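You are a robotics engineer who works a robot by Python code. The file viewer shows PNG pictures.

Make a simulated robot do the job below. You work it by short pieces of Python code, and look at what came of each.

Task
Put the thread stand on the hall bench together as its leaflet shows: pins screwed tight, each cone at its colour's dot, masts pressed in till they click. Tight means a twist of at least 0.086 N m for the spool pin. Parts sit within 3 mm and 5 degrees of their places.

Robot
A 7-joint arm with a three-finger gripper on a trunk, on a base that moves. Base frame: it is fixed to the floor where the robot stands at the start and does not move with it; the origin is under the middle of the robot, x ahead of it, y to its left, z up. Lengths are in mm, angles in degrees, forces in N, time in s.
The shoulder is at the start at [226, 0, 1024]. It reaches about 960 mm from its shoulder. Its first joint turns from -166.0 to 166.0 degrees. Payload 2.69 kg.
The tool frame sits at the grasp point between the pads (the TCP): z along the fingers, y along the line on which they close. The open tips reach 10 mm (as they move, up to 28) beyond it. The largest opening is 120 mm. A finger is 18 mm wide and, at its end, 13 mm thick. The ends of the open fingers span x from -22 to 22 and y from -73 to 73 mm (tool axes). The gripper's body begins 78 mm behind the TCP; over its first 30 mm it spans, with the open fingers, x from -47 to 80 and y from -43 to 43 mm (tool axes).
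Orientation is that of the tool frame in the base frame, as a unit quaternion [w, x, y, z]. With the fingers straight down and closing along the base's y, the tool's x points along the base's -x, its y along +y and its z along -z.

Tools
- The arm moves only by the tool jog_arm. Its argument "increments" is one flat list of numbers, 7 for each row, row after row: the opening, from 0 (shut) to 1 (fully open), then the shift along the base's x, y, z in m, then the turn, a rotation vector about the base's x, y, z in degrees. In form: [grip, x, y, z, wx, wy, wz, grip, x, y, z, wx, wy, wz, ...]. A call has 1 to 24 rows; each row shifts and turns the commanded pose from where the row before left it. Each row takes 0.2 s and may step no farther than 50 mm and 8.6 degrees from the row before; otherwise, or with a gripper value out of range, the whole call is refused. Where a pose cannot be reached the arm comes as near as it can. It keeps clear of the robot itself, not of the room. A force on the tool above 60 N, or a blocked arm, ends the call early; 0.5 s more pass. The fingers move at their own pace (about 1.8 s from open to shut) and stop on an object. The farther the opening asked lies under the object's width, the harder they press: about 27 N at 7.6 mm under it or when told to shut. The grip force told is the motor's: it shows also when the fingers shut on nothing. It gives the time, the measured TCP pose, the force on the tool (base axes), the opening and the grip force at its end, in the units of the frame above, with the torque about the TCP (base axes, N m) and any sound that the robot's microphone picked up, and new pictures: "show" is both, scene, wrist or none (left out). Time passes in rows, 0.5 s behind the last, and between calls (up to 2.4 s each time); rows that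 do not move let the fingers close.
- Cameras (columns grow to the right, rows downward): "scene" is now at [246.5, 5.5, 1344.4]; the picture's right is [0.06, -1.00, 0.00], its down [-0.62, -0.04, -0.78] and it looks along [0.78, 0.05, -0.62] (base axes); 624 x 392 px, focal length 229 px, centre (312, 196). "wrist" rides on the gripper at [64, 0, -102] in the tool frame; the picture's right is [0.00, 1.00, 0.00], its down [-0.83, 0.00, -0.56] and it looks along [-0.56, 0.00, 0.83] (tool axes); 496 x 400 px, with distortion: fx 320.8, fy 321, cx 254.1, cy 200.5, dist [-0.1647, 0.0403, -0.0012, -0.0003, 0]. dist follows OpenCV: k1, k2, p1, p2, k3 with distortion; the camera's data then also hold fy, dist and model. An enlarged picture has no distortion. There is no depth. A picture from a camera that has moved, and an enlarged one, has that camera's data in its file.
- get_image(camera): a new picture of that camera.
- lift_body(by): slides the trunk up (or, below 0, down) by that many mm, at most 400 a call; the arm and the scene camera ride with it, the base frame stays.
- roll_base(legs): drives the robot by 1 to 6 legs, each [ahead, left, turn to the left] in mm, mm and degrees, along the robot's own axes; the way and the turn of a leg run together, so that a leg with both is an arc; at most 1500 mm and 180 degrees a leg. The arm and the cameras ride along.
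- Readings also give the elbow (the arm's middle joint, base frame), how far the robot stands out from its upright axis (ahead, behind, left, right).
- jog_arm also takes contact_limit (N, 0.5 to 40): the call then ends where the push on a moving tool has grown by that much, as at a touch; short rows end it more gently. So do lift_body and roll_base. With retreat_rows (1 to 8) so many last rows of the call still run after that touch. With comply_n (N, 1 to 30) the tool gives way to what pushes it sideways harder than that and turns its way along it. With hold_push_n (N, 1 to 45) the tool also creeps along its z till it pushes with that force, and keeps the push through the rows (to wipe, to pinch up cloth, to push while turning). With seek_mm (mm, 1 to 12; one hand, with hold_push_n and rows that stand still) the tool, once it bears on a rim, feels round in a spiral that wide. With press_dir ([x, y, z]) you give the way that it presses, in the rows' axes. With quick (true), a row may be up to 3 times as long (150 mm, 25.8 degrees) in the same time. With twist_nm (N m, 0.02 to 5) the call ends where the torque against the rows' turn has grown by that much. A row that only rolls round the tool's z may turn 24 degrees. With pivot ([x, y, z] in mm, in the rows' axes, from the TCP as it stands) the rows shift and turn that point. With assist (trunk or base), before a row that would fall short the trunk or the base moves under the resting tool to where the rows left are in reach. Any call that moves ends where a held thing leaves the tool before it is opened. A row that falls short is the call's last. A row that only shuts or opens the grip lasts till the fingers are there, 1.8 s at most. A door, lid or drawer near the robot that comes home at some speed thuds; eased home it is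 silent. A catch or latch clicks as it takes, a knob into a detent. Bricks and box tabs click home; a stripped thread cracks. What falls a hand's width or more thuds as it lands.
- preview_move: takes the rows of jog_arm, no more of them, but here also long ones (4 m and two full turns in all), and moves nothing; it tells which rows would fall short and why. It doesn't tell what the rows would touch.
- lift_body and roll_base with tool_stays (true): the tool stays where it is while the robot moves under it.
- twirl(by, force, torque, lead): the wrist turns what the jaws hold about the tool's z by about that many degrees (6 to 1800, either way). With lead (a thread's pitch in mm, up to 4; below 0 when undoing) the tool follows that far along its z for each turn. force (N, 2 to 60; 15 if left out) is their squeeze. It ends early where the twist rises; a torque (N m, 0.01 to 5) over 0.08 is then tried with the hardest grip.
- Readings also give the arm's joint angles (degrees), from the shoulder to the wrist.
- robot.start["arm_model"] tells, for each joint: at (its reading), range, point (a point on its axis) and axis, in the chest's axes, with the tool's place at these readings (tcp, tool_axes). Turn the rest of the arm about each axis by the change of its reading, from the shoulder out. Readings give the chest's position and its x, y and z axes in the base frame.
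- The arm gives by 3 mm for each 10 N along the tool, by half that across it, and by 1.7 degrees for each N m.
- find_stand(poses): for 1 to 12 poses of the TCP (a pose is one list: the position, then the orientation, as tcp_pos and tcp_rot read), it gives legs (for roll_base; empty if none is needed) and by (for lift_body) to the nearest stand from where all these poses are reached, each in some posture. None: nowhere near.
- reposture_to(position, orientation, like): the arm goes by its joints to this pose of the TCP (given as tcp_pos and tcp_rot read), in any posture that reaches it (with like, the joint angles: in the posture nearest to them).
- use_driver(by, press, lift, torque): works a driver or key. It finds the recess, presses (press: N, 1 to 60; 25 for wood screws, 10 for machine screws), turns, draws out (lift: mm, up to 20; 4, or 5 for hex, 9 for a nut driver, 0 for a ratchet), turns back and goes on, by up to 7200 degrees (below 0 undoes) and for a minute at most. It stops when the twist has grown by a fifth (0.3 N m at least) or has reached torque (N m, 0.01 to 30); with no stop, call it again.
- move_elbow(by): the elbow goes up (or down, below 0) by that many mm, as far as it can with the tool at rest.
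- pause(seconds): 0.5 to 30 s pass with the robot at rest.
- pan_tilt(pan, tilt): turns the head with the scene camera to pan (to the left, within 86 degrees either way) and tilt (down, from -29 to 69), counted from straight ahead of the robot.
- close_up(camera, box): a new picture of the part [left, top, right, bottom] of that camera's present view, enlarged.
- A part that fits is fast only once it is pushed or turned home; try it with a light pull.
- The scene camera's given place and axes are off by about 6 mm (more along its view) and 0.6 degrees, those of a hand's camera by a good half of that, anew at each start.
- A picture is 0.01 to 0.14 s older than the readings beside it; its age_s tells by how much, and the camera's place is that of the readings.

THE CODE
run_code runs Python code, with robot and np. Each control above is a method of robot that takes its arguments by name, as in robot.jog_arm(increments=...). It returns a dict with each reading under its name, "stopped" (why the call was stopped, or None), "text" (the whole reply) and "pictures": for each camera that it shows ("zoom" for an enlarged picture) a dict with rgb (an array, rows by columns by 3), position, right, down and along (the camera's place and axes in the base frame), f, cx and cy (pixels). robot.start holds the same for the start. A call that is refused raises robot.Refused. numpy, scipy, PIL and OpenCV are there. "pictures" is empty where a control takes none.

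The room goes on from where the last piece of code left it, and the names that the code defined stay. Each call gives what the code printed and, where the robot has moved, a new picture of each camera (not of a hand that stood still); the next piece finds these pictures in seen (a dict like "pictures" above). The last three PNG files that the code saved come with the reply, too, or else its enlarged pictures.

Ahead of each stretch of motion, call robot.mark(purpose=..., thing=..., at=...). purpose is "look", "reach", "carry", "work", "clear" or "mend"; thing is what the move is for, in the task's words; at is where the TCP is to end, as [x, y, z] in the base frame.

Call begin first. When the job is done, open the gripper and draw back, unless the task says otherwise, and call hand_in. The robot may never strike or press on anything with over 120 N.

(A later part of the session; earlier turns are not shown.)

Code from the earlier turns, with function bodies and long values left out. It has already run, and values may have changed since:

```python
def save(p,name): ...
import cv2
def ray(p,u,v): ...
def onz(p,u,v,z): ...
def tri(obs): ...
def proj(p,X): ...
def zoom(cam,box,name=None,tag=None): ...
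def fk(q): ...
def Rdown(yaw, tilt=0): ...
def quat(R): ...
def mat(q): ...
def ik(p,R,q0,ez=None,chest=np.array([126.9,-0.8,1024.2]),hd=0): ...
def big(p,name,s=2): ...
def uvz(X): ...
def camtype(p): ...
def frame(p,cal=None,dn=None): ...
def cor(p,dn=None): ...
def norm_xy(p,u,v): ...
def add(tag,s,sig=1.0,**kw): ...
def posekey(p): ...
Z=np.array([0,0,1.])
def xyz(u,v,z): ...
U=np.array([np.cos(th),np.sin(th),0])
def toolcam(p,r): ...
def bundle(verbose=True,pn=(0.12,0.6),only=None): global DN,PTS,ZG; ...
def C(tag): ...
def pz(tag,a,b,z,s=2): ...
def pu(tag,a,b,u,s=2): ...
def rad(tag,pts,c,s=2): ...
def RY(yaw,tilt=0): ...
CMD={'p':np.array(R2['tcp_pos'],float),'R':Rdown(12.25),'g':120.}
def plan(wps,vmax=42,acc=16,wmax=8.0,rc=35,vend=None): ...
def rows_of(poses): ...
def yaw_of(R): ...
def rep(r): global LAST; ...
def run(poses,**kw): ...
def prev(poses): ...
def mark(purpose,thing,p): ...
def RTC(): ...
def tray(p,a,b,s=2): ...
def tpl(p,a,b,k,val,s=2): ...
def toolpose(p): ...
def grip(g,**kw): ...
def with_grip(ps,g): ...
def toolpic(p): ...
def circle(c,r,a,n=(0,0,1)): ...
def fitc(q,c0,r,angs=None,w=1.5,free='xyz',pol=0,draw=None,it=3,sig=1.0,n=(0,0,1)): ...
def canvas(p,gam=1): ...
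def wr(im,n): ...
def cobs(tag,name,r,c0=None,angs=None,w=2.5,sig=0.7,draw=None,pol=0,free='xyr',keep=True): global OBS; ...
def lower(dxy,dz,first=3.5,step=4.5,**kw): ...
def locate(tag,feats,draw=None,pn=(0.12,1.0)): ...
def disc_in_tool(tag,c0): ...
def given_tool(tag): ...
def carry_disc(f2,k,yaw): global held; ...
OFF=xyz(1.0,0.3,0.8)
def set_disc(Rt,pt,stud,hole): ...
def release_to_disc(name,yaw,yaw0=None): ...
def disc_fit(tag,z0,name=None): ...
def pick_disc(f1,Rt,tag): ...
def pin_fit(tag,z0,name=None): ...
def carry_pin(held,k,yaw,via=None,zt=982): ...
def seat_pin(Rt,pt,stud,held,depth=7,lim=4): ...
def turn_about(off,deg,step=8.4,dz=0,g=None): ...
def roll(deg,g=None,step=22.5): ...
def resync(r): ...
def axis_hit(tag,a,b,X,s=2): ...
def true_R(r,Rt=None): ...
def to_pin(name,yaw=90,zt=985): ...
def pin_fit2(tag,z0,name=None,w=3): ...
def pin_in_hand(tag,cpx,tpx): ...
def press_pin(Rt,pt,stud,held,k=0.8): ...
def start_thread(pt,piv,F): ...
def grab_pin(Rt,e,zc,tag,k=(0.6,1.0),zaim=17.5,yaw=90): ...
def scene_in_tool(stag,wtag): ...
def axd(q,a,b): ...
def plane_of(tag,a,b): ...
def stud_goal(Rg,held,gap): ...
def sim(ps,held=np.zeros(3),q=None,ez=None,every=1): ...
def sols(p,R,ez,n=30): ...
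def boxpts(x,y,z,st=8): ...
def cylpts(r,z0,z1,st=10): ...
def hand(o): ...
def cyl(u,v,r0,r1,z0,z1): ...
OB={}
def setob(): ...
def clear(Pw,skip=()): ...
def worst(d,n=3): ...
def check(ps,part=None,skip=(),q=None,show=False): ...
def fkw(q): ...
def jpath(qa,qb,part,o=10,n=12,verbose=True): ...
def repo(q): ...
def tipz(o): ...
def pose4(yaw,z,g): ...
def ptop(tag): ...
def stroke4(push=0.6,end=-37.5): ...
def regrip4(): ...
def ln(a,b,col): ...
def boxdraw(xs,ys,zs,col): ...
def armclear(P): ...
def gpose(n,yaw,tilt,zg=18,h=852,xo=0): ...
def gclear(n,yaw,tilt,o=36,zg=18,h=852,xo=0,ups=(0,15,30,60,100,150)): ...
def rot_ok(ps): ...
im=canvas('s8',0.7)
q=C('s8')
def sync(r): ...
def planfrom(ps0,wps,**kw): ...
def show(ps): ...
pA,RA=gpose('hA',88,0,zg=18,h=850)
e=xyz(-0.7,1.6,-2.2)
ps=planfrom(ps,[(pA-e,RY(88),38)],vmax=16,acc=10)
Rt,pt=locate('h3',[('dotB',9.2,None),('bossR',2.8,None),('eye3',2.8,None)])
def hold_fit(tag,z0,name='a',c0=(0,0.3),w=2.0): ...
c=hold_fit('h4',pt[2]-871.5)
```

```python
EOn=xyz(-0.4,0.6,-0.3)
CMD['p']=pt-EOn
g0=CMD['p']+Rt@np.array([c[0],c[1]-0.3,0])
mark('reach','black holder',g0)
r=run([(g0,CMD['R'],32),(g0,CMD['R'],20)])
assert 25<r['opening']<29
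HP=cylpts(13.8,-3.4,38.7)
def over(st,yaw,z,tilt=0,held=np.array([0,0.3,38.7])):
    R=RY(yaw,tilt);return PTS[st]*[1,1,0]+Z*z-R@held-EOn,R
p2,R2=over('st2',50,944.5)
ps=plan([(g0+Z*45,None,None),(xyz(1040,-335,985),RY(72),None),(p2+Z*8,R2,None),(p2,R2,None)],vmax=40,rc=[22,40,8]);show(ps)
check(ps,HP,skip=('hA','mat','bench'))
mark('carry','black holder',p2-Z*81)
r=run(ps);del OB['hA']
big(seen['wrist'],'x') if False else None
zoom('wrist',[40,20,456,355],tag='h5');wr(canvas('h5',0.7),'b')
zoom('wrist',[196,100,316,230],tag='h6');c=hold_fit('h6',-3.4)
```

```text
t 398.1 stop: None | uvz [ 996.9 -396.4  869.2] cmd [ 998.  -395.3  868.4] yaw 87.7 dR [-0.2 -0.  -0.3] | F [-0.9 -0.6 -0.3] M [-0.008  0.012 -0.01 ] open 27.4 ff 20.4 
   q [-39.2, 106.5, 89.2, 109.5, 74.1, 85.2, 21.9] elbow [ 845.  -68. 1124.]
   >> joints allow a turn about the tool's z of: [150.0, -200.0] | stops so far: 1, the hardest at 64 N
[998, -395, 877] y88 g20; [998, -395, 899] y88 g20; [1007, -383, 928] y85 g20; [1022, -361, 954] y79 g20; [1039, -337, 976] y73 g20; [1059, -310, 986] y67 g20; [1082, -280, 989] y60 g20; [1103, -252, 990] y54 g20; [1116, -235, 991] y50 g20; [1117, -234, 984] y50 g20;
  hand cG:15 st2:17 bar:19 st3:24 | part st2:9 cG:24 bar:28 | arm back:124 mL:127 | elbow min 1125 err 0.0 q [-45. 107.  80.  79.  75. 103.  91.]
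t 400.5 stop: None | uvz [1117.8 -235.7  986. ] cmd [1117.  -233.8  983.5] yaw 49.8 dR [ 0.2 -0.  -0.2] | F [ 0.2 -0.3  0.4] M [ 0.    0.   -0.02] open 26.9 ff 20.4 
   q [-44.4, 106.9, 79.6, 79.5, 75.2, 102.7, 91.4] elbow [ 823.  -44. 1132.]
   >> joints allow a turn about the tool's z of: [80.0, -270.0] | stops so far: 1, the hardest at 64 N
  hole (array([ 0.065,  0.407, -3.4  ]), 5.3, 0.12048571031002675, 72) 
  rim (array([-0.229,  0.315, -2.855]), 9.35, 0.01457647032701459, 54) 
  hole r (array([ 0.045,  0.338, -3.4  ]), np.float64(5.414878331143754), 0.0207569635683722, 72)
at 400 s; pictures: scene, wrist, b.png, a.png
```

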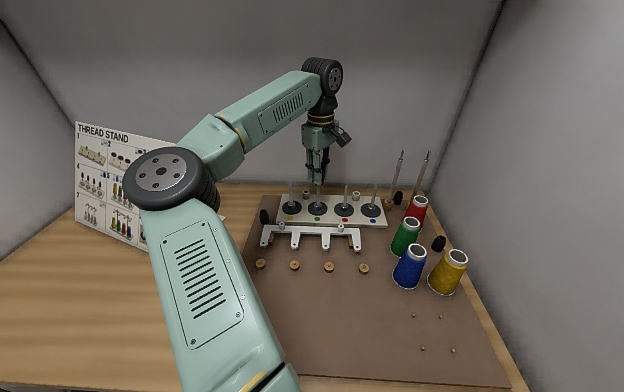

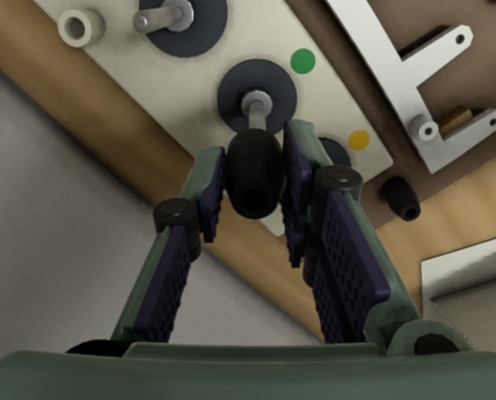

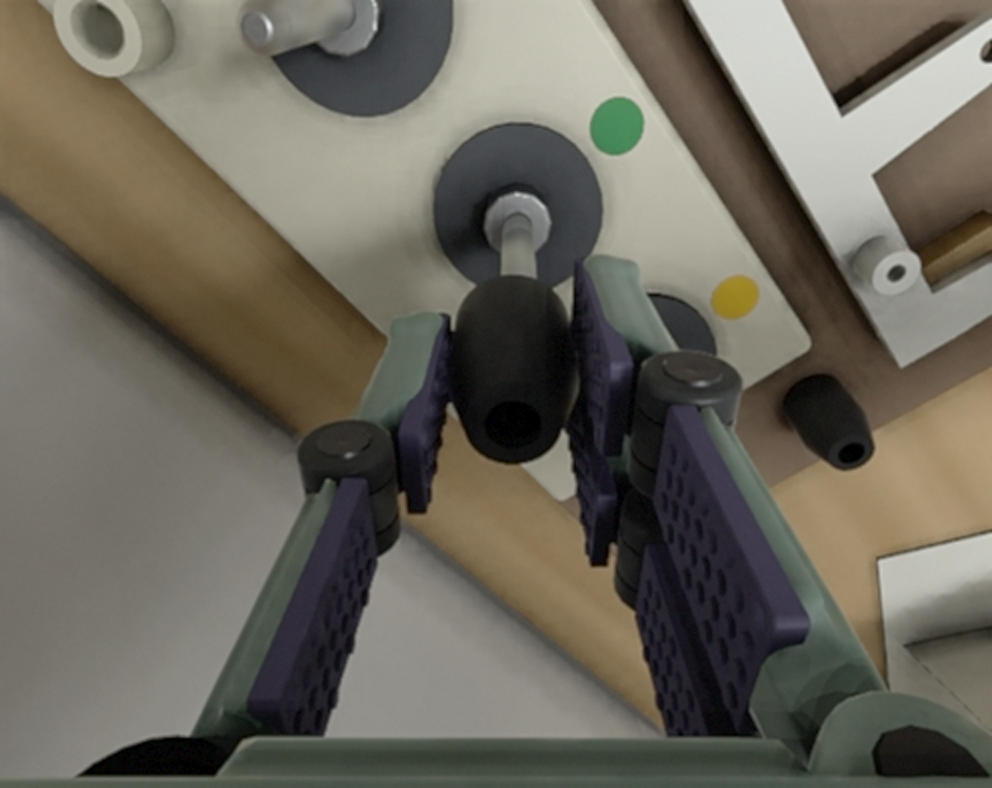

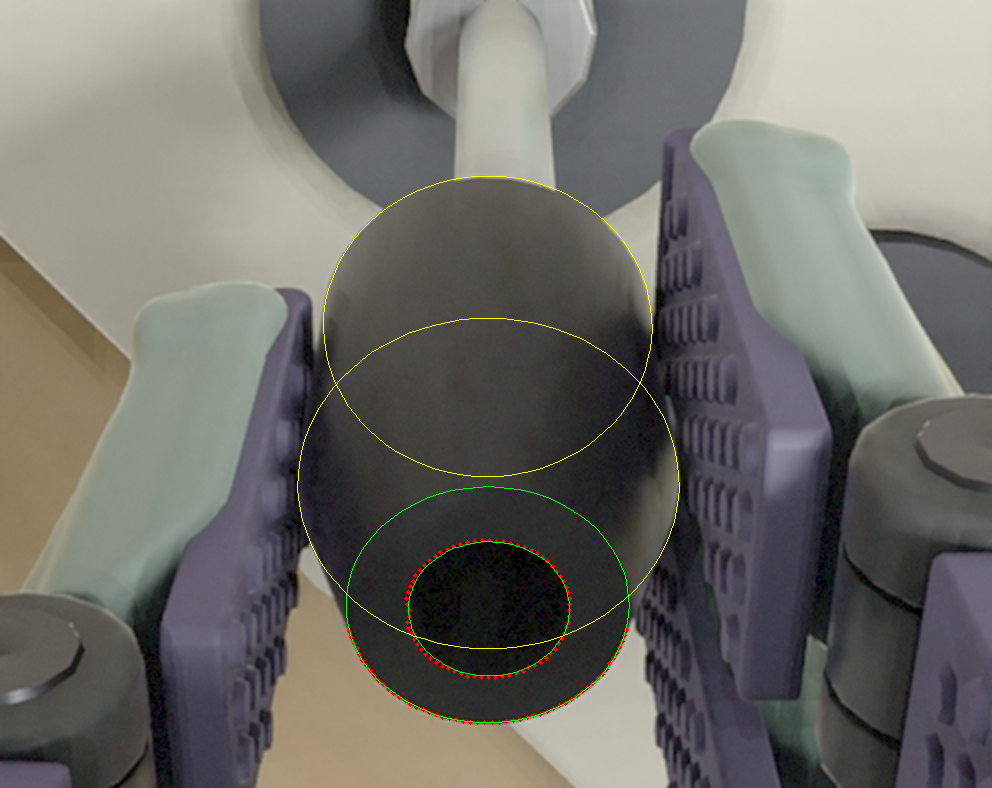

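```python
zoom('wrist',[50,0,460,200],tag='h7')
Rt,pt=locate('h7',[('dotG',9.2,None),('dotY',9.2,None),('sockR',7.1,None),('bossL',2.8,None)])
def pin_in_tool(st,z=939.6): return Rt.T@(PTS[st]*[1,1,0]+Z*z-pt)
print('pin top',pin_in_tool('st2'),'collar',pin_in_tool('st2',863.5))
im=canvas('h7',0.7)
cobs('h7','p3t',3.0,draw=im,keep=False,w=1.5);print(uvz(PTS['p3t']))
cobs('h7','st2',11.24,c0=PTS['st2']*[1,1,0]+Z*863.5,draw=im,keep=False,free='xy',angs=np.r_[150:350:4]);print(uvz(PTS['st2']))
wr(im,'a')
zoom('wrist',[360,150,450,240],tag='h8');cobs('h8','hD',5.38,keep=False);print(uvz(PTS['hD']))
```

```text
locate dn [ 0.03 -0.14  0.11  0.72 -0.81  0.73] res [ 0.11 -0.06  0.23  0.14 -0.05 -0.02 -0.28 -0.06] r [(9.14, 0.08), (8.81, 0.12), (7.27, 0.12), (2.63, 0.14)]
  tool [1117.21 -234.91  985.21] -cmd [ 0.25 -1.09  1.71] yaw 49.92 [ 0.18 -0.27 -0.08]
pin top [-0.646  2.013 45.606] collar [ -0.274   2.226 121.705]
   h7 p3t [1116.29 -314.76  939.64] r 3.17 err 0.10 n 59
[1116.364 -314.951  939.641]
   h7 st2 [1116.15 -232.89  863.5 ] r 11.24 err 0.13 n 42
[1116.331 -233.027  858.952]
   h8 hD [1069.59  -74.52  871.55] r 5.34 err 0.02 n 72
[1069.938  -73.997  871.549]
at 400 s; pictures: a.png
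```

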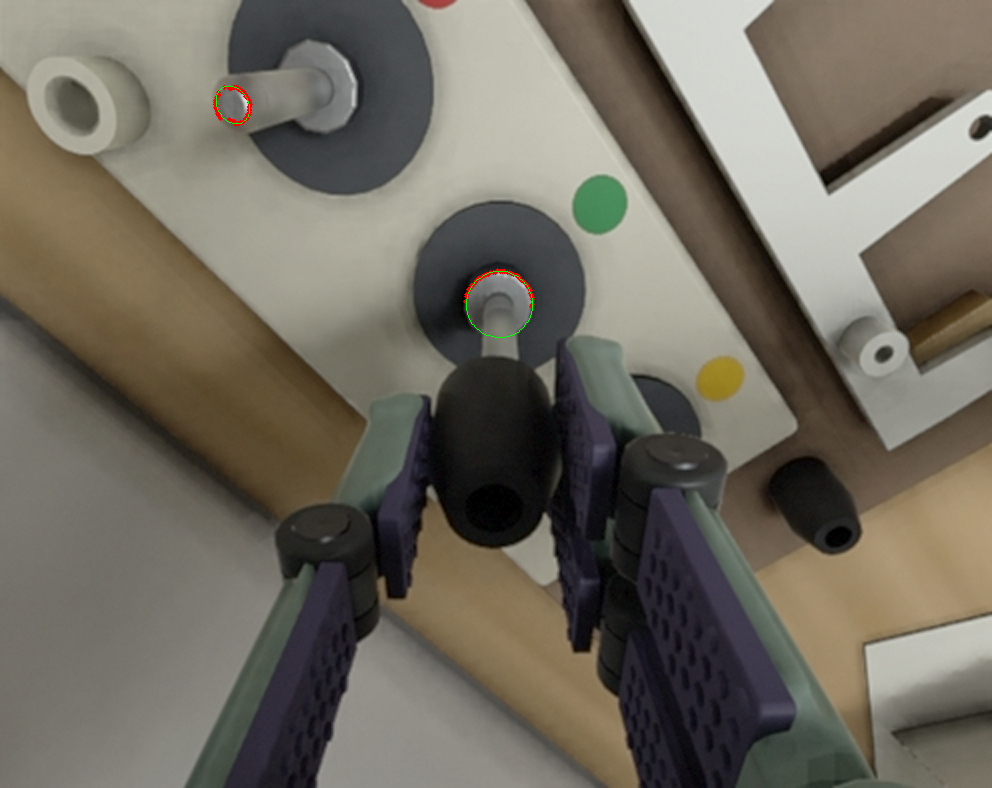

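```python
def slide(st,held,zend,k=0.9,lim=9,top=939.6):
    e=pin_in_tool(st,top)-held;d=Rt@np.array([e[0],e[1],0])*k;d[2]=0;print('corr',uvz(d).round(2),'gap %.1f'%e[2])
    p0=CMD['p'].copy();zs=[p0[2]-0.35*e[2],p0[2]-0.8*e[2]]
    zs+=list(np.linspace(zs[-1],zend,int(np.ceil((zs[-1]-zend)/5))+1)[1:])
    ps=[((p0+d)*[1,1,0]+Z*z,CMD['R'],CMD['g']) for z in zs]
    return run(ps,contact_limit=lim)
r=slide('st2',np.array([0.05,0.35,38.7]),902.7)
zoom('wrist',[100,20,420,278],tag='h9');wr(canvas('h9',0.6),'a')
```

```text
corr [-0.74  1.44  0.  ] gap 6.9
t 404.4 stop: None | uvz [1115.6 -233.7  902.6] cmd [1116.2 -232.4  902.7] yaw 49.8 dR [ 0.2 -0.1 -0.2] | F [ 2.1 -0.6  1.9] M [-0.019 -0.037  0.01 ] open 26.9 ff 20.9 
   q [-46.6, 100.8, 84.2, 85.9, 79.8, 96.3, 89.3] elbow [ 823.  -24. 1095.]
   >> joints allow a turn about the tool's z of: [80.0, -270.0] | stops so far: 1, the hardest at 64 N
at 404 s; pictures: scene, wrist, a.png
```

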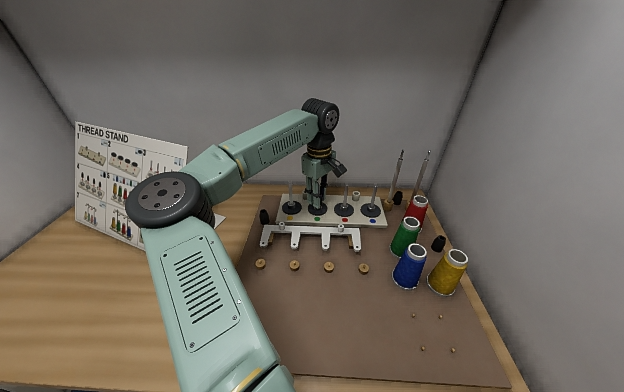

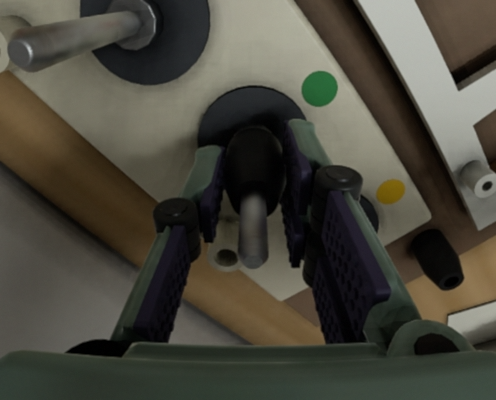

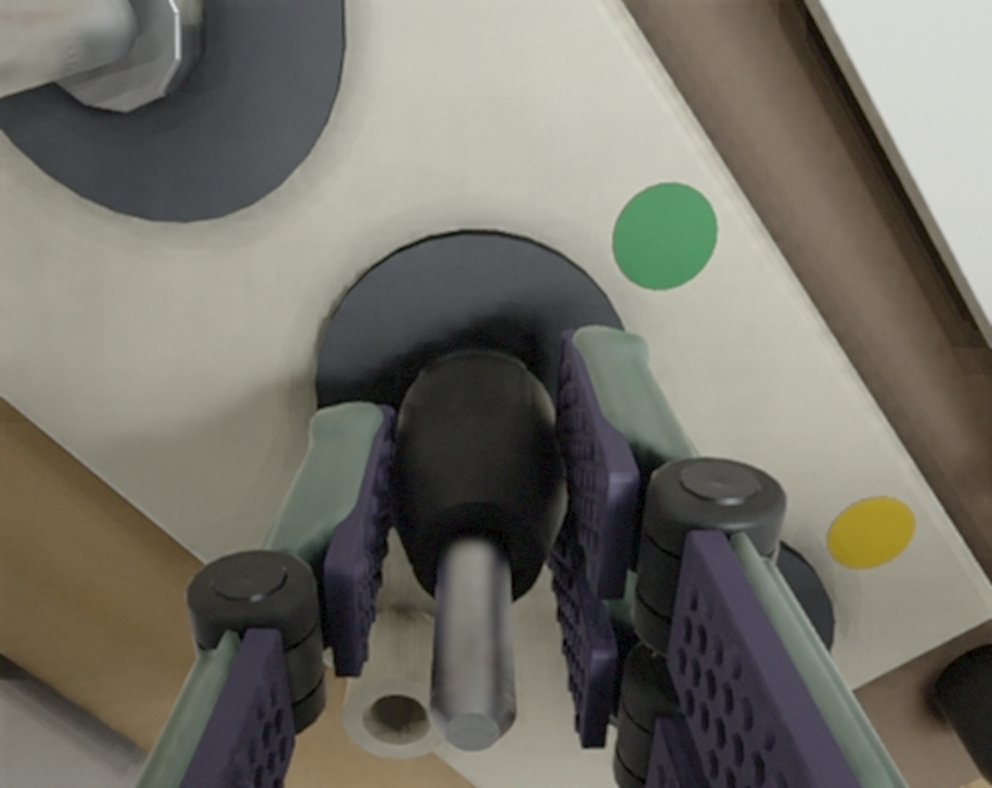

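```python
OB['k2']=cyl(1116.3,-233,14,12,863,905.6);OB['hD']=cyl(1069.7,-74.3,14,12,827,871.5)
pD,RD=gpose('hD',47,0,zg=18,h=851.5);pD=pD-EOn
ps=planfrom(grip(36),[(CMD['p']*[1,1,0]+Z*982,None,None),(xyz(1075,-110,982),None,None),(pD*[1,1,0]+Z*935,RD,None),(pD+Z*15,RD,36)],vmax=44,rc=[18,35,20]);show(ps)
check(ps,skip=('hD','k2'))
assert min(g for _,_,g in ps)>=36
mark('clear','black holder',CMD['p']+Z*75);mark('reach','black holder',pD)
r=run(ps)
zoom('wrist',[0,0,496,400],tag='h10');wr(canvas('h10',0.7),'b')
zoom('wrist',[196,80,316,210],tag='h11');c=hold_fit('h11',13)
```

```text
[1116, -232, 903] y50 g36; [1116, -232, 912] y50 g36; [1116, -232, 936] y50 g36; [1116, -231, 973] y50 g36; [1105, -198, 982] y50 g36; [1091, -157, 982] y50 g36; [1078, -118, 978] y50 g36; [1072, -88, 953] y48 g36; [1070, -75, 918] y47 g36; [1070, -75, 894] y47 g36; [1070, -75, 885] y47 g36;
  hand st2:9 bar:9 st1:11 plate:13 | part  | arm back:125 st2:152 | elbow min 1071 err 0.0 q [-65.  97.  83.  90.  82.  97. 107.]
t 407.5 stop: None | uvz [1070.4  -75.9  885.2] cmd [1070.3  -75.1  884.8] yaw 46.6 dR [ 0.3 -0.2 -0.4] | F [ 0.1 -0.6 -0.4] M [ 0.    0.   -0.02] open 36.2 ff 0.1 
   q [-65.6, 97.5, 82.9, 91.1, 82.6, 96.7, 106.4] elbow [ 734.   52. 1072.]
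   >> joints allow a turn about the tool's z of: [60.0, -280.0] | stops so far: 1, the hardest at 64 N
  hole (array([-1.816,  1.722, 13.   ]), 5.3, 0.07632037086631671, 72) 
  rim (array([-2.152,  1.732, 13.585]), 9.35, 0.023161128721831403, 54) 
  hole r (array([-1.823,  1.73 , 13.   ]), np.float64(5.377633834026595), 0.021544970356541793, 72)
at 408 s; pictures: scene, wrist, b.png, a.png
```

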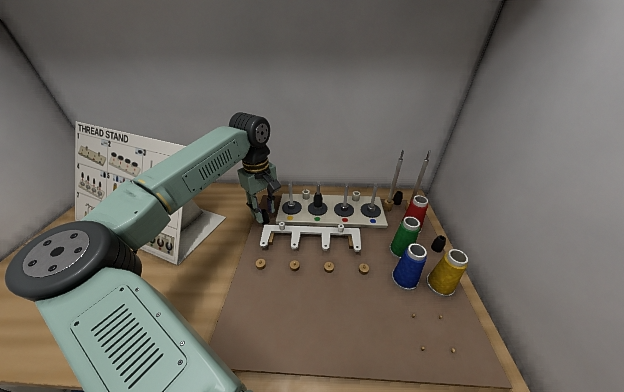

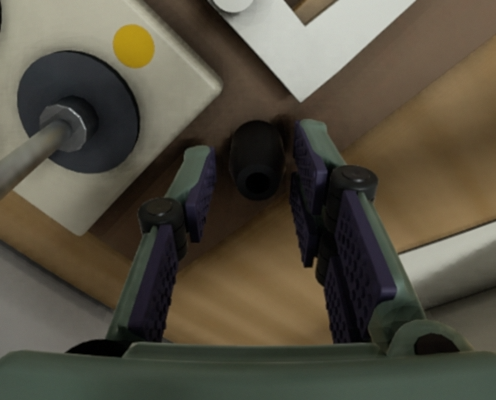

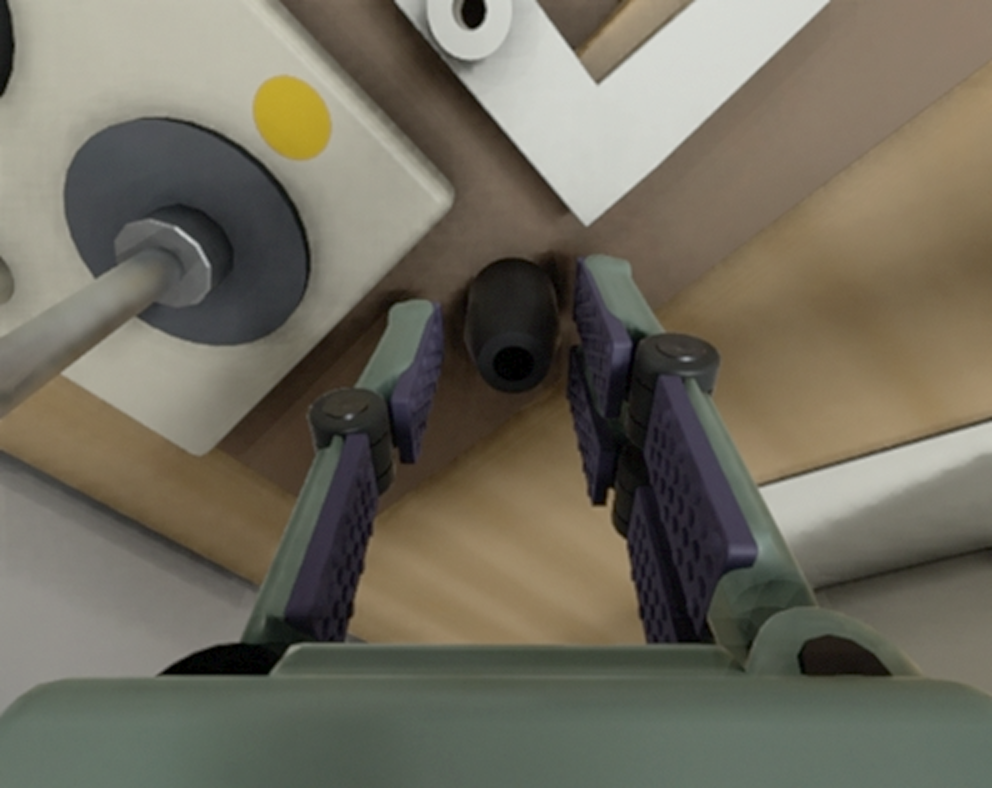

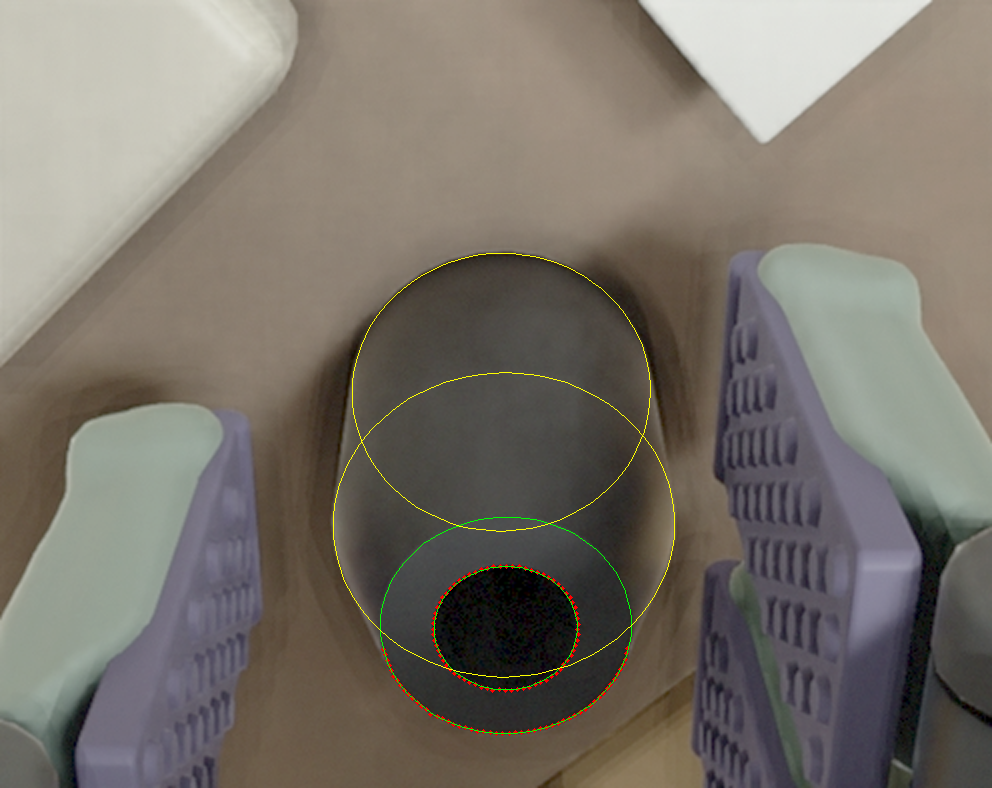

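```python
def take_holder(c,xo=0,ztop=-3.3,gpre=33):
    g0=CMD['p']+CMD['R']@np.array([c[0]-xo,c[1]-0.3,c[2]-ztop])
    mark('reach','black holder',g0)
    p0=CMD['p'];d=g0-p0
    r=run([(p0+d*[0.9,0.9,0.35],CMD['R'],CMD['g']),(p0+d*[1,1,0.8],CMD['R'],gpre),(g0,CMD['R'],gpre),(g0,CMD['R'],gpre),(g0,CMD['R'],20)])
    assert 25<r['opening']<29 and not r['stopped']
    return g0
g0=take_holder(c)
p1,R1=over('st1',25,944.5)
ps=plan([(g0+Z*60,None,None),(xyz(1085,-100,990),RY(34),None),(p1+Z*8,R1,None),(p1,R1,None)],vmax=40,rc=[25,30,8]);show(ps)
check(ps,HP,skip=('hD','mat','bench'))
mark('carry','black holder',p1-Z*81)
r=run(ps);del OB['hD']
zoom('wrist',[0,0,496,260],tag='h12');wr(canvas('h12',0.7),'b')
zoom('wrist',[196,100,316,230],tag='h13');c=hold_fit('h13',-3.4)
```

```text
t 409.1 stop: None | uvz [1069.8  -75.2  868.5] cmd [1070.5  -72.8  868.5] yaw 46.6 dR [ 0.3 -0.2 -0.4] | F [ 0.8 -0.4 -0.3] M [-0.012 -0.008 -0.01 ] open 27.1 ff 20.4 
   q [-65.8, 96.3, 84.2, 91.4, 83.8, 95.5, 106.6] elbow [ 735.   54. 1062.]
   >> mean force: [0.18, 0.15, -0.21] | joints allow a turn about the tool's z of: [60.0, -290.0] | stops so far: 1, the hardest at 64 N
[1071, -73, 876] y47 g20; [1071, -73, 897] y47 g20; [1072, -76, 930] y47 g20; [1079, -88, 963] y40 g20; [1090, -108, 986] y33 g20; [1106, -135, 991] y28 g20; [1117, -151, 990] y25 g20; [1117, -152, 984] y25 g20;
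  hand bar:9 plate:12 st1:16 st2:49 | part st1:9 bar:22 plate:23 | arm back:124 st1:144 | elbow min 1065 err 0.0 q [-51. 105.  78.  77.  78. 105. 125.]
t 411.1 stop: None | uvz [1116.3 -152.8  983.2] cmd [1117.1 -152.2  983.5] yaw 24.8 dR [ 0.2 -0.3 -0.2] | F [-1.   0.7  0. ] M [-0.012 -0.008  0.01 ] open 27.1 ff 20.5 
   q [-51.7, 106.8, 80.7, 77.9, 75.4, 102.0, 125.6] elbow [ 794.  -11. 1132.]
   >> joints allow a turn about the tool's z of: [40.0, -300.0] | stops so far: 1, the hardest at 64 N
  hole (array([ 0.401,  0.488, -3.4  ]), 5.3, 0.08228822737913477, 72) 
  rim (array([ 0.747,  0.476, -3.743]), 9.35, 0.01546947569740098, 54) 
  hole r (array([ 0.397,  0.485, -3.4  ]), np.float64(5.37817513646922), 0.015284417030573927, 72)
at 411 s; pictures: scene, wrist, b.png, a.png
```

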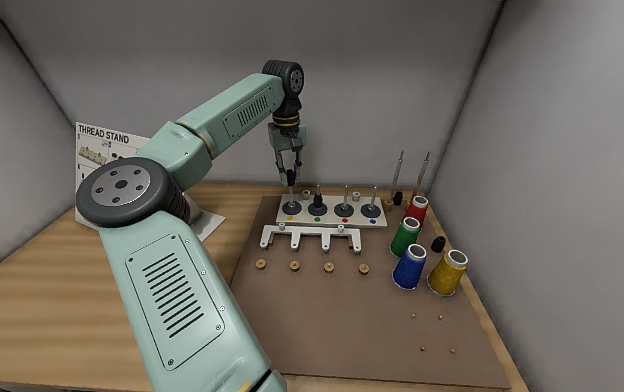

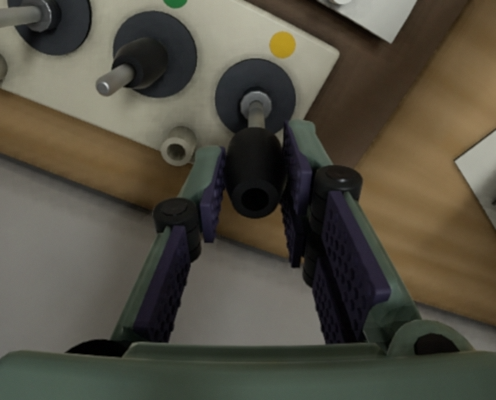

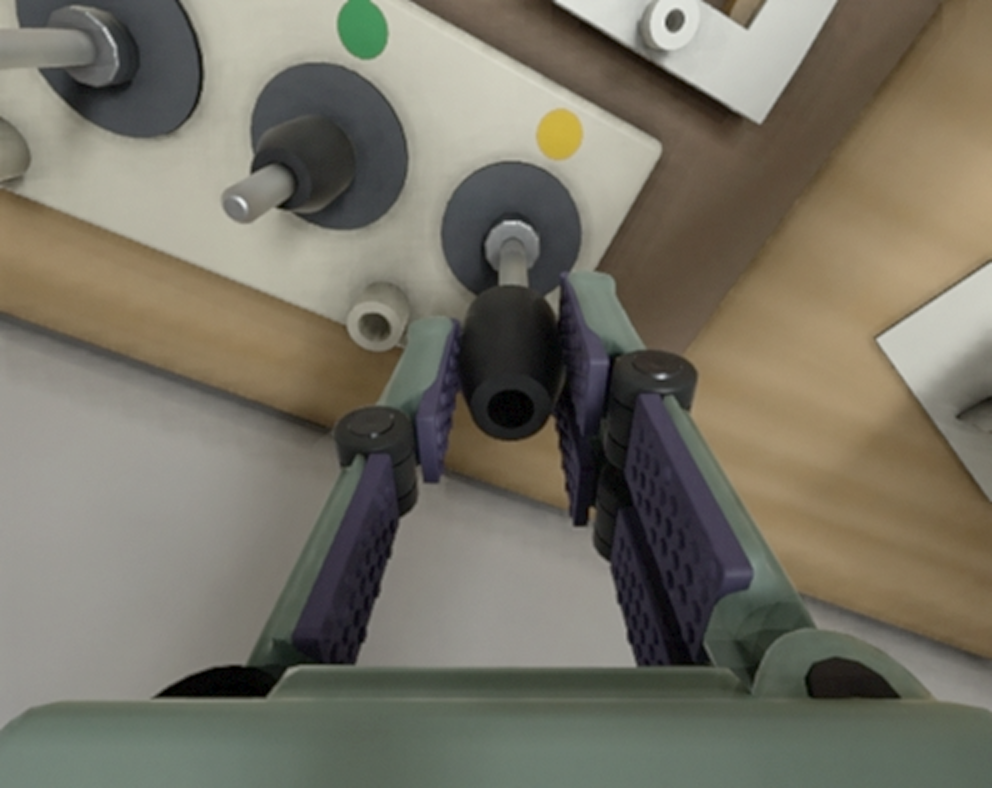

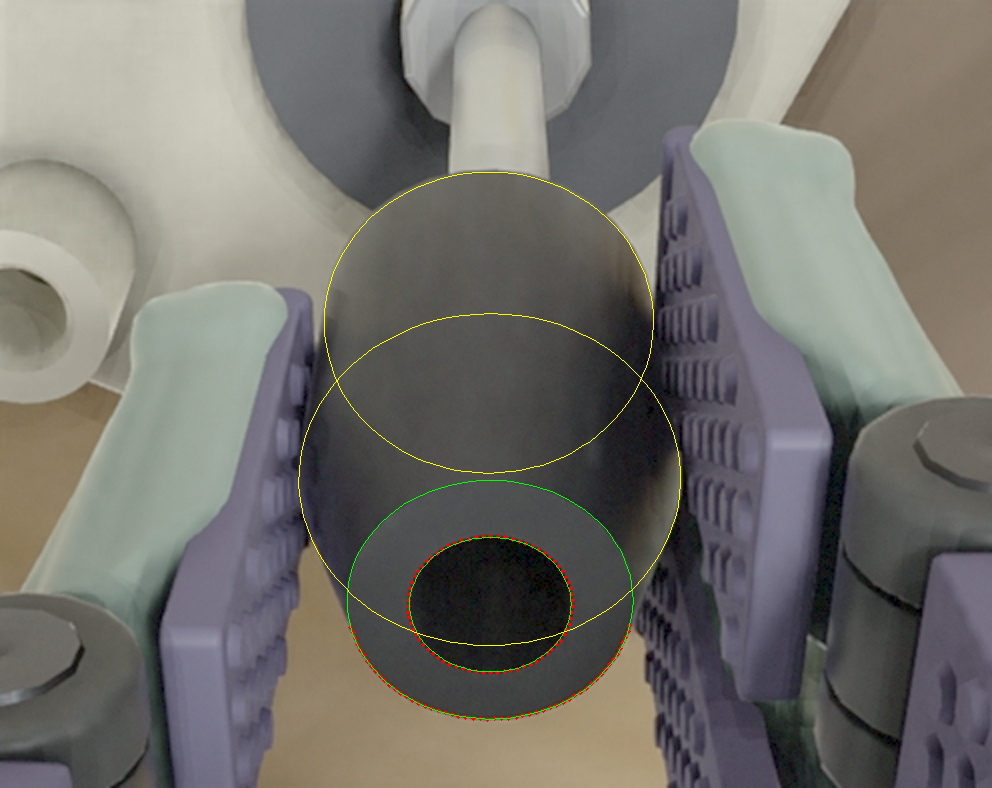

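```python
Rt,pt=locate('h12',[('dotG',9.2,None),('dotY',9.2,None),('sockL',7.1,None),('bossL',2.8,None)])
e=pin_in_tool('st1');print('pin top',e)
assert np.hypot(*e[:2])<3 and 41<e[2]<48
r=slide('st1',np.array([0.4,0.45,38.7]),902.7)
zoom('wrist',[100,20,420,278],tag='h14');wr(canvas('h14',0.6),'a')
```

```text
locate dn [-0.03  0.12  0.06  1.47 -1.51 -0.38] res [ 0.15 -0.11  0.34 -0.06 -0.11  0.16 -0.35 -0.01] r [(9.07, 0.11), (8.94, 0.11), (6.68, 0.15), (2.9, 0.09)]
  tool [1116.39 -153.46  982.56] -cmd [-0.68 -1.26 -0.94] yaw 25.00 [ 0.31 -0.25  0.  ]
pin top [-0.752  1.798 42.971]
corr [0.43 1.54 0.  ] gap 4.3
t 415.1 stop: None | uvz [1116.6 -151.8  903.1] cmd [1117.5 -150.7  902.7] yaw 24.8 dR [ 0.1 -0.7 -0.2] | F [ 3.  -0.6  1.4] M [ 0.015 -0.116 -0.02 ] open 27.1 ff 20.8 
   q [-53.8, 100.9, 85.0, 83.9, 80.0, 95.6, 123.6] elbow [ 790.    5. 1097.]
   >> joints allow a turn about the tool's z of: [40.0, -300.0] | stops so far: 1, the hardest at 64 N
at 415 s; pictures: scene, wrist, a.png
```

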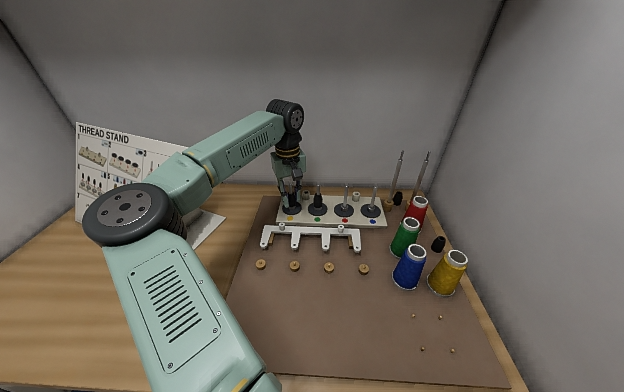

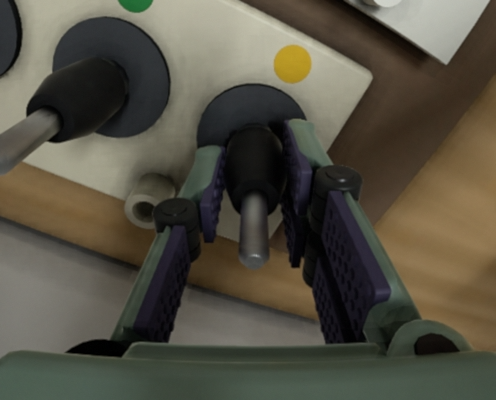

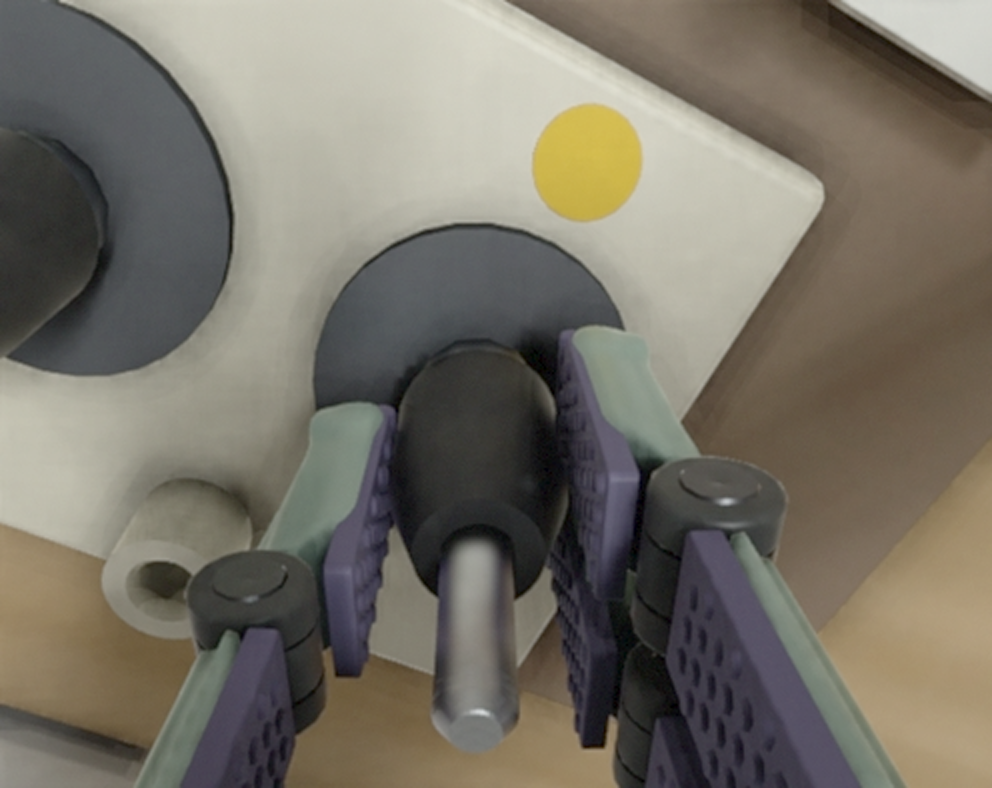

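```python
OB['k1']=cyl(1116.5,-151.3,14,12,863,905.6)
EOn=xyz(-0.5,-0.3,-0.3)
XO=5.5
pB,RB=gpose('hB',-6,-3.5,zg=18,h=851.5,xo=XO);print(uvz(pB));pB=pB-EOn
hov=pB*[1,1,0]+Z*972+U*1
ps=planfrom(grip(35),[(CMD['p']*[1,1,0]+Z*980,None,None),(xyz(1172,-290,980),RY(10),None),(xyz(1192,-405,975),RY(0),None),(xyz(1192,-470,972),RY(-4,-1),None),(hov,RY(-6,-2),35)],vmax=44,rc=[18,50,30,12]);show(ps)
check(ps,skip=('hB','k1'));prev(ps)
ps2=planfrom(ps,[(pB+Z*60,RB,None),(pB,RB,None)],vmax=10)
check(ps2,skip=('hB','k1','mat','bench','st1'))
```

```text
[1187.421 -496.187  869.131]
[1117, -151, 903] y25 g35; [1117, -151, 912] y25 g35; [1117, -151, 935] y25 g35; [1118, -152, 971] y25 g35; [1130, -183, 980] y22 g35; [1146, -222, 980] y17 g35; [1161, -262, 980] y13 g35; [1173, -302, 979] y9 g35; [1181, -343, 978] y5 g35; [1188, -384, 976] y2 g35; [1192, -426, 974] y-1 g35; [1192, -464, 972] y-4 g35; [1190, -487, 972] y-5 g35; [1189, -496, 972] y-6 g35;
  hand st1:7 st2:13 mL:14 mR:15 | part  | arm back:44 wall:101 | elbow min 1094 err 0.0 q [  4. 105.  89.  31.  82. 105. 149.]
preview: 14 rows; every row is in reach
  hand mLh:6 mR:8 mRh:11 st2:13 | part  | arm mL:14 mR:38 | elbow min 1069 err 0.0 q [ -1.  97.  91.  42.  83.  98. 145.]
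at 415 s; pictures: scene, wrist
```

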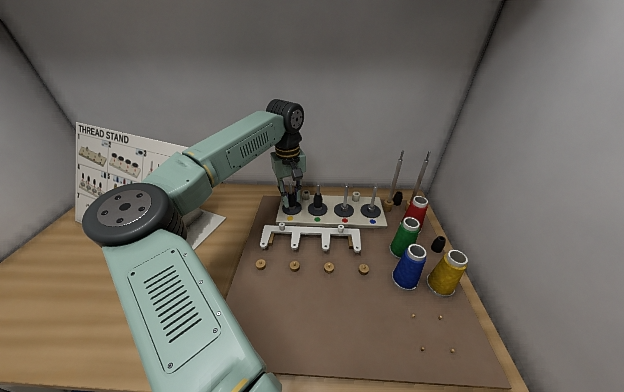

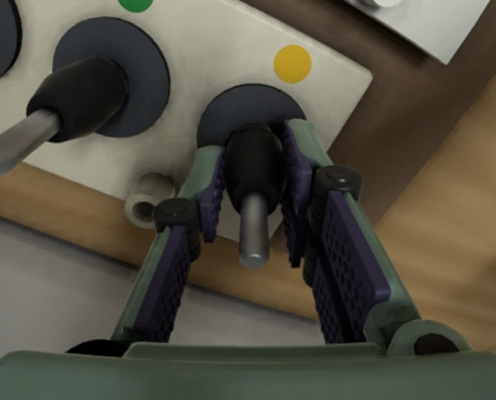

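```python
ps=planfrom(grip(35),[(CMD['p']*[1,1,0]+Z*990,None,None),(xyz(1175,-290,984),RY(10),None),(xyz(1194,-400,975),RY(0),None),(xyz(1193,-470,972),RY(-4,-1),None),(hov,RY(-6,-2),35)],vmax=40,acc=13,rc=[18,50,30,12]);show(ps)
check(ps,skip=('hB','k1'))
mark('clear','black holder',CMD['p']+Z*80);mark('reach','black holder',pB)
r=run(ps)
zoom('wrist',[0,0,496,400],tag='h15');wr(canvas('h15',0.7),'a')
p=zoom('scene',[340,60,500,230],tag='s9');wr(canvas('s9',0.8),'b')
```

```text
[1117, -151, 903] y25 g35; [1117, -151, 910] y25 g35; [1117, -151, 928] y25 g35; [1117, -151, 958] y25 g35; [1120, -157, 987] y25 g35; [1134, -190, 988] y21 g35; [1148, -224, 987] y17 g35; [1162, -259, 985] y13 g35; [1173, -294, 983] y10 g35; [1182, -330, 981] y6 g35; [1188, -367, 978] y3 g35; [1193, -404, 975] y-0 g35; [1193, -441, 973] y-2 g35; [1192, -471, 972] y-4 g35; [1190, -489, 972] y-5 g35; [1189, -496, 972] y-6 g35;
  hand st1:10 mL:14 mR:15 st2:19 | part  | arm back:44 wall:101 | elbow min 1094 err 0.0 q [  4. 105.  89.  31.  82. 105. 149.]
t 419.0 stop: None | uvz [1187.1 -498.2  972.5] cmd [1188.9 -495.9  972. ] yaw -6.3 dR [ 0.1 -0.2 -0.3] | F [-0.6  0.3  0.2] M [0.002 0.01  0.   ] open 35.4 ff 0.1 
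   q [3.7, 105.3, 89.0, 31.9, 81.6, 105.1, 149.0] elbow [ 896. -316. 1120.]
   >> joints allow a turn about the tool's z of: [20.0, -320.0] | stops so far: 1, the hardest at 64 N
at 419 s; pictures: scene, wrist, a.png, b.png
```

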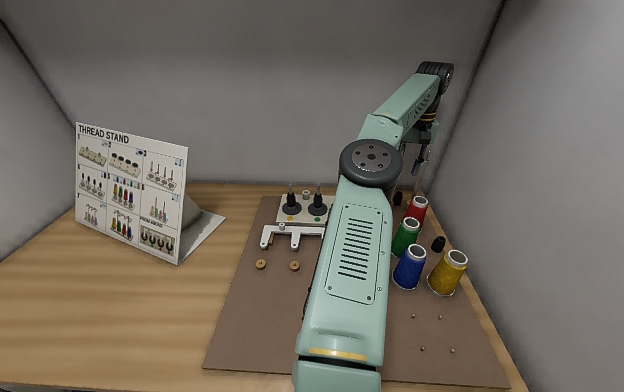

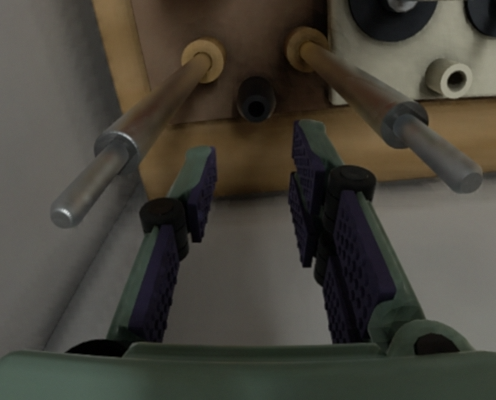

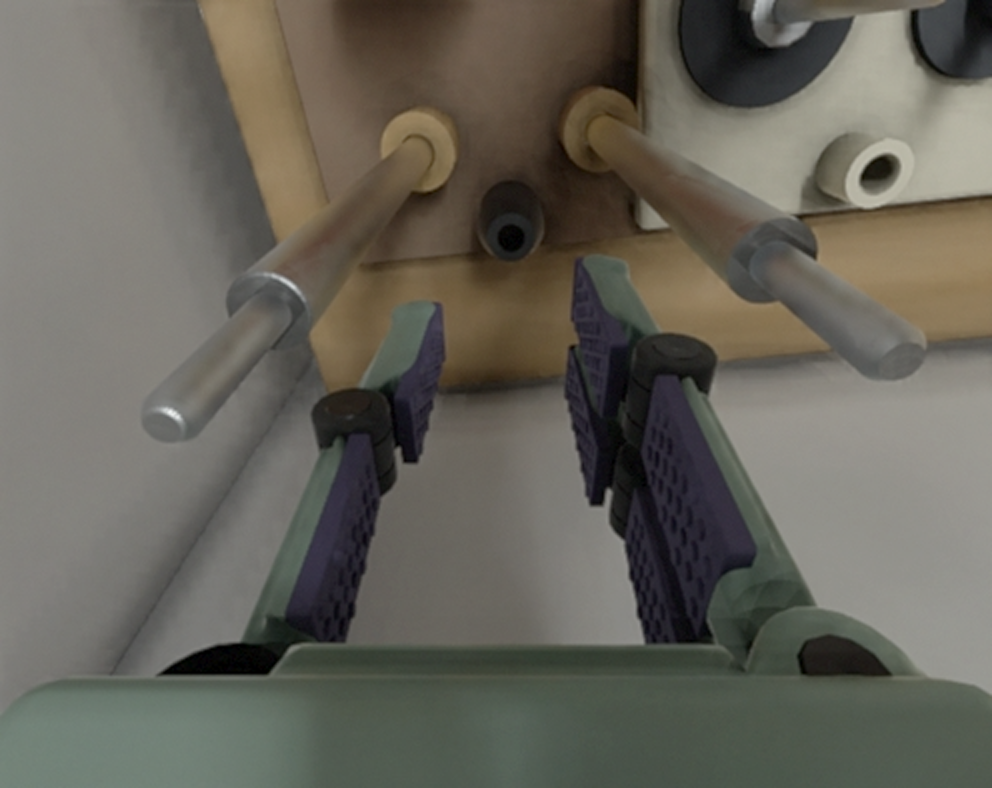

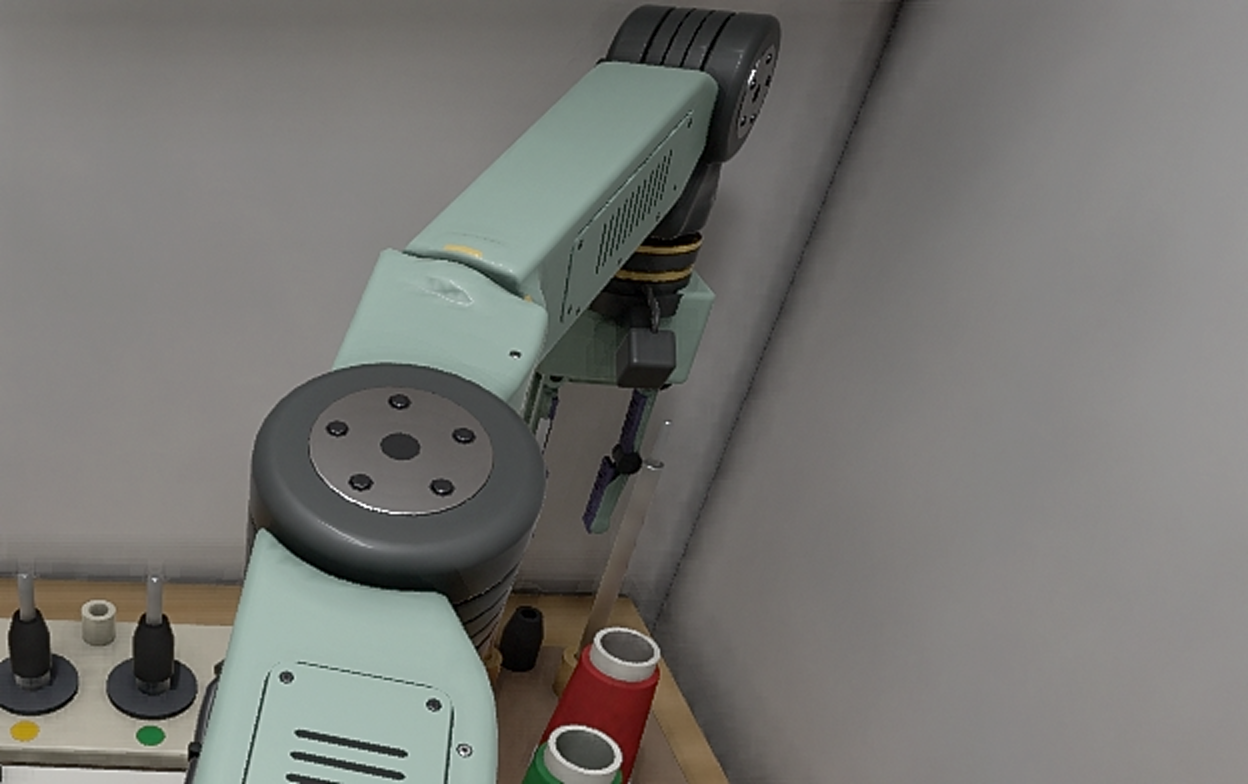

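```python
zoom('wrist',[170,10,490,140],tag='h16');wr(canvas('h16',0.6),'a')
zoom('wrist',[30,110,180,240],tag='h17');wr(canvas('h17',0.7),'b')
zoom('wrist',[360,85,496,205],tag='h18');wr(canvas('h18',0.7),'c')
Rt,pt=locate('h16',[('sockR',7.1,None),('hB',5.38,None),('mRh',14,np.r_[-60:200:4]),('mLh',14,np.r_[130:330:4])])
```

```text
locate dn [ 0.03  0.16 -0.17  0.25 -0.14 -0.56] res [-0.   -0.1  -0.32  0.44  0.36 -0.08 -0.03 -0.27] r [(7.09, 0.11), (5.28, 0.06), (14.08, 0.09), (14.14, 0.07)]
  tool [1187.82 -497.63  972.17] -cmd [-1.1  -1.74  0.17] yaw -5.91 [ 0.04 -0.18  0.09]
at 419 s; pictures: a.png, b.png, c.png
```

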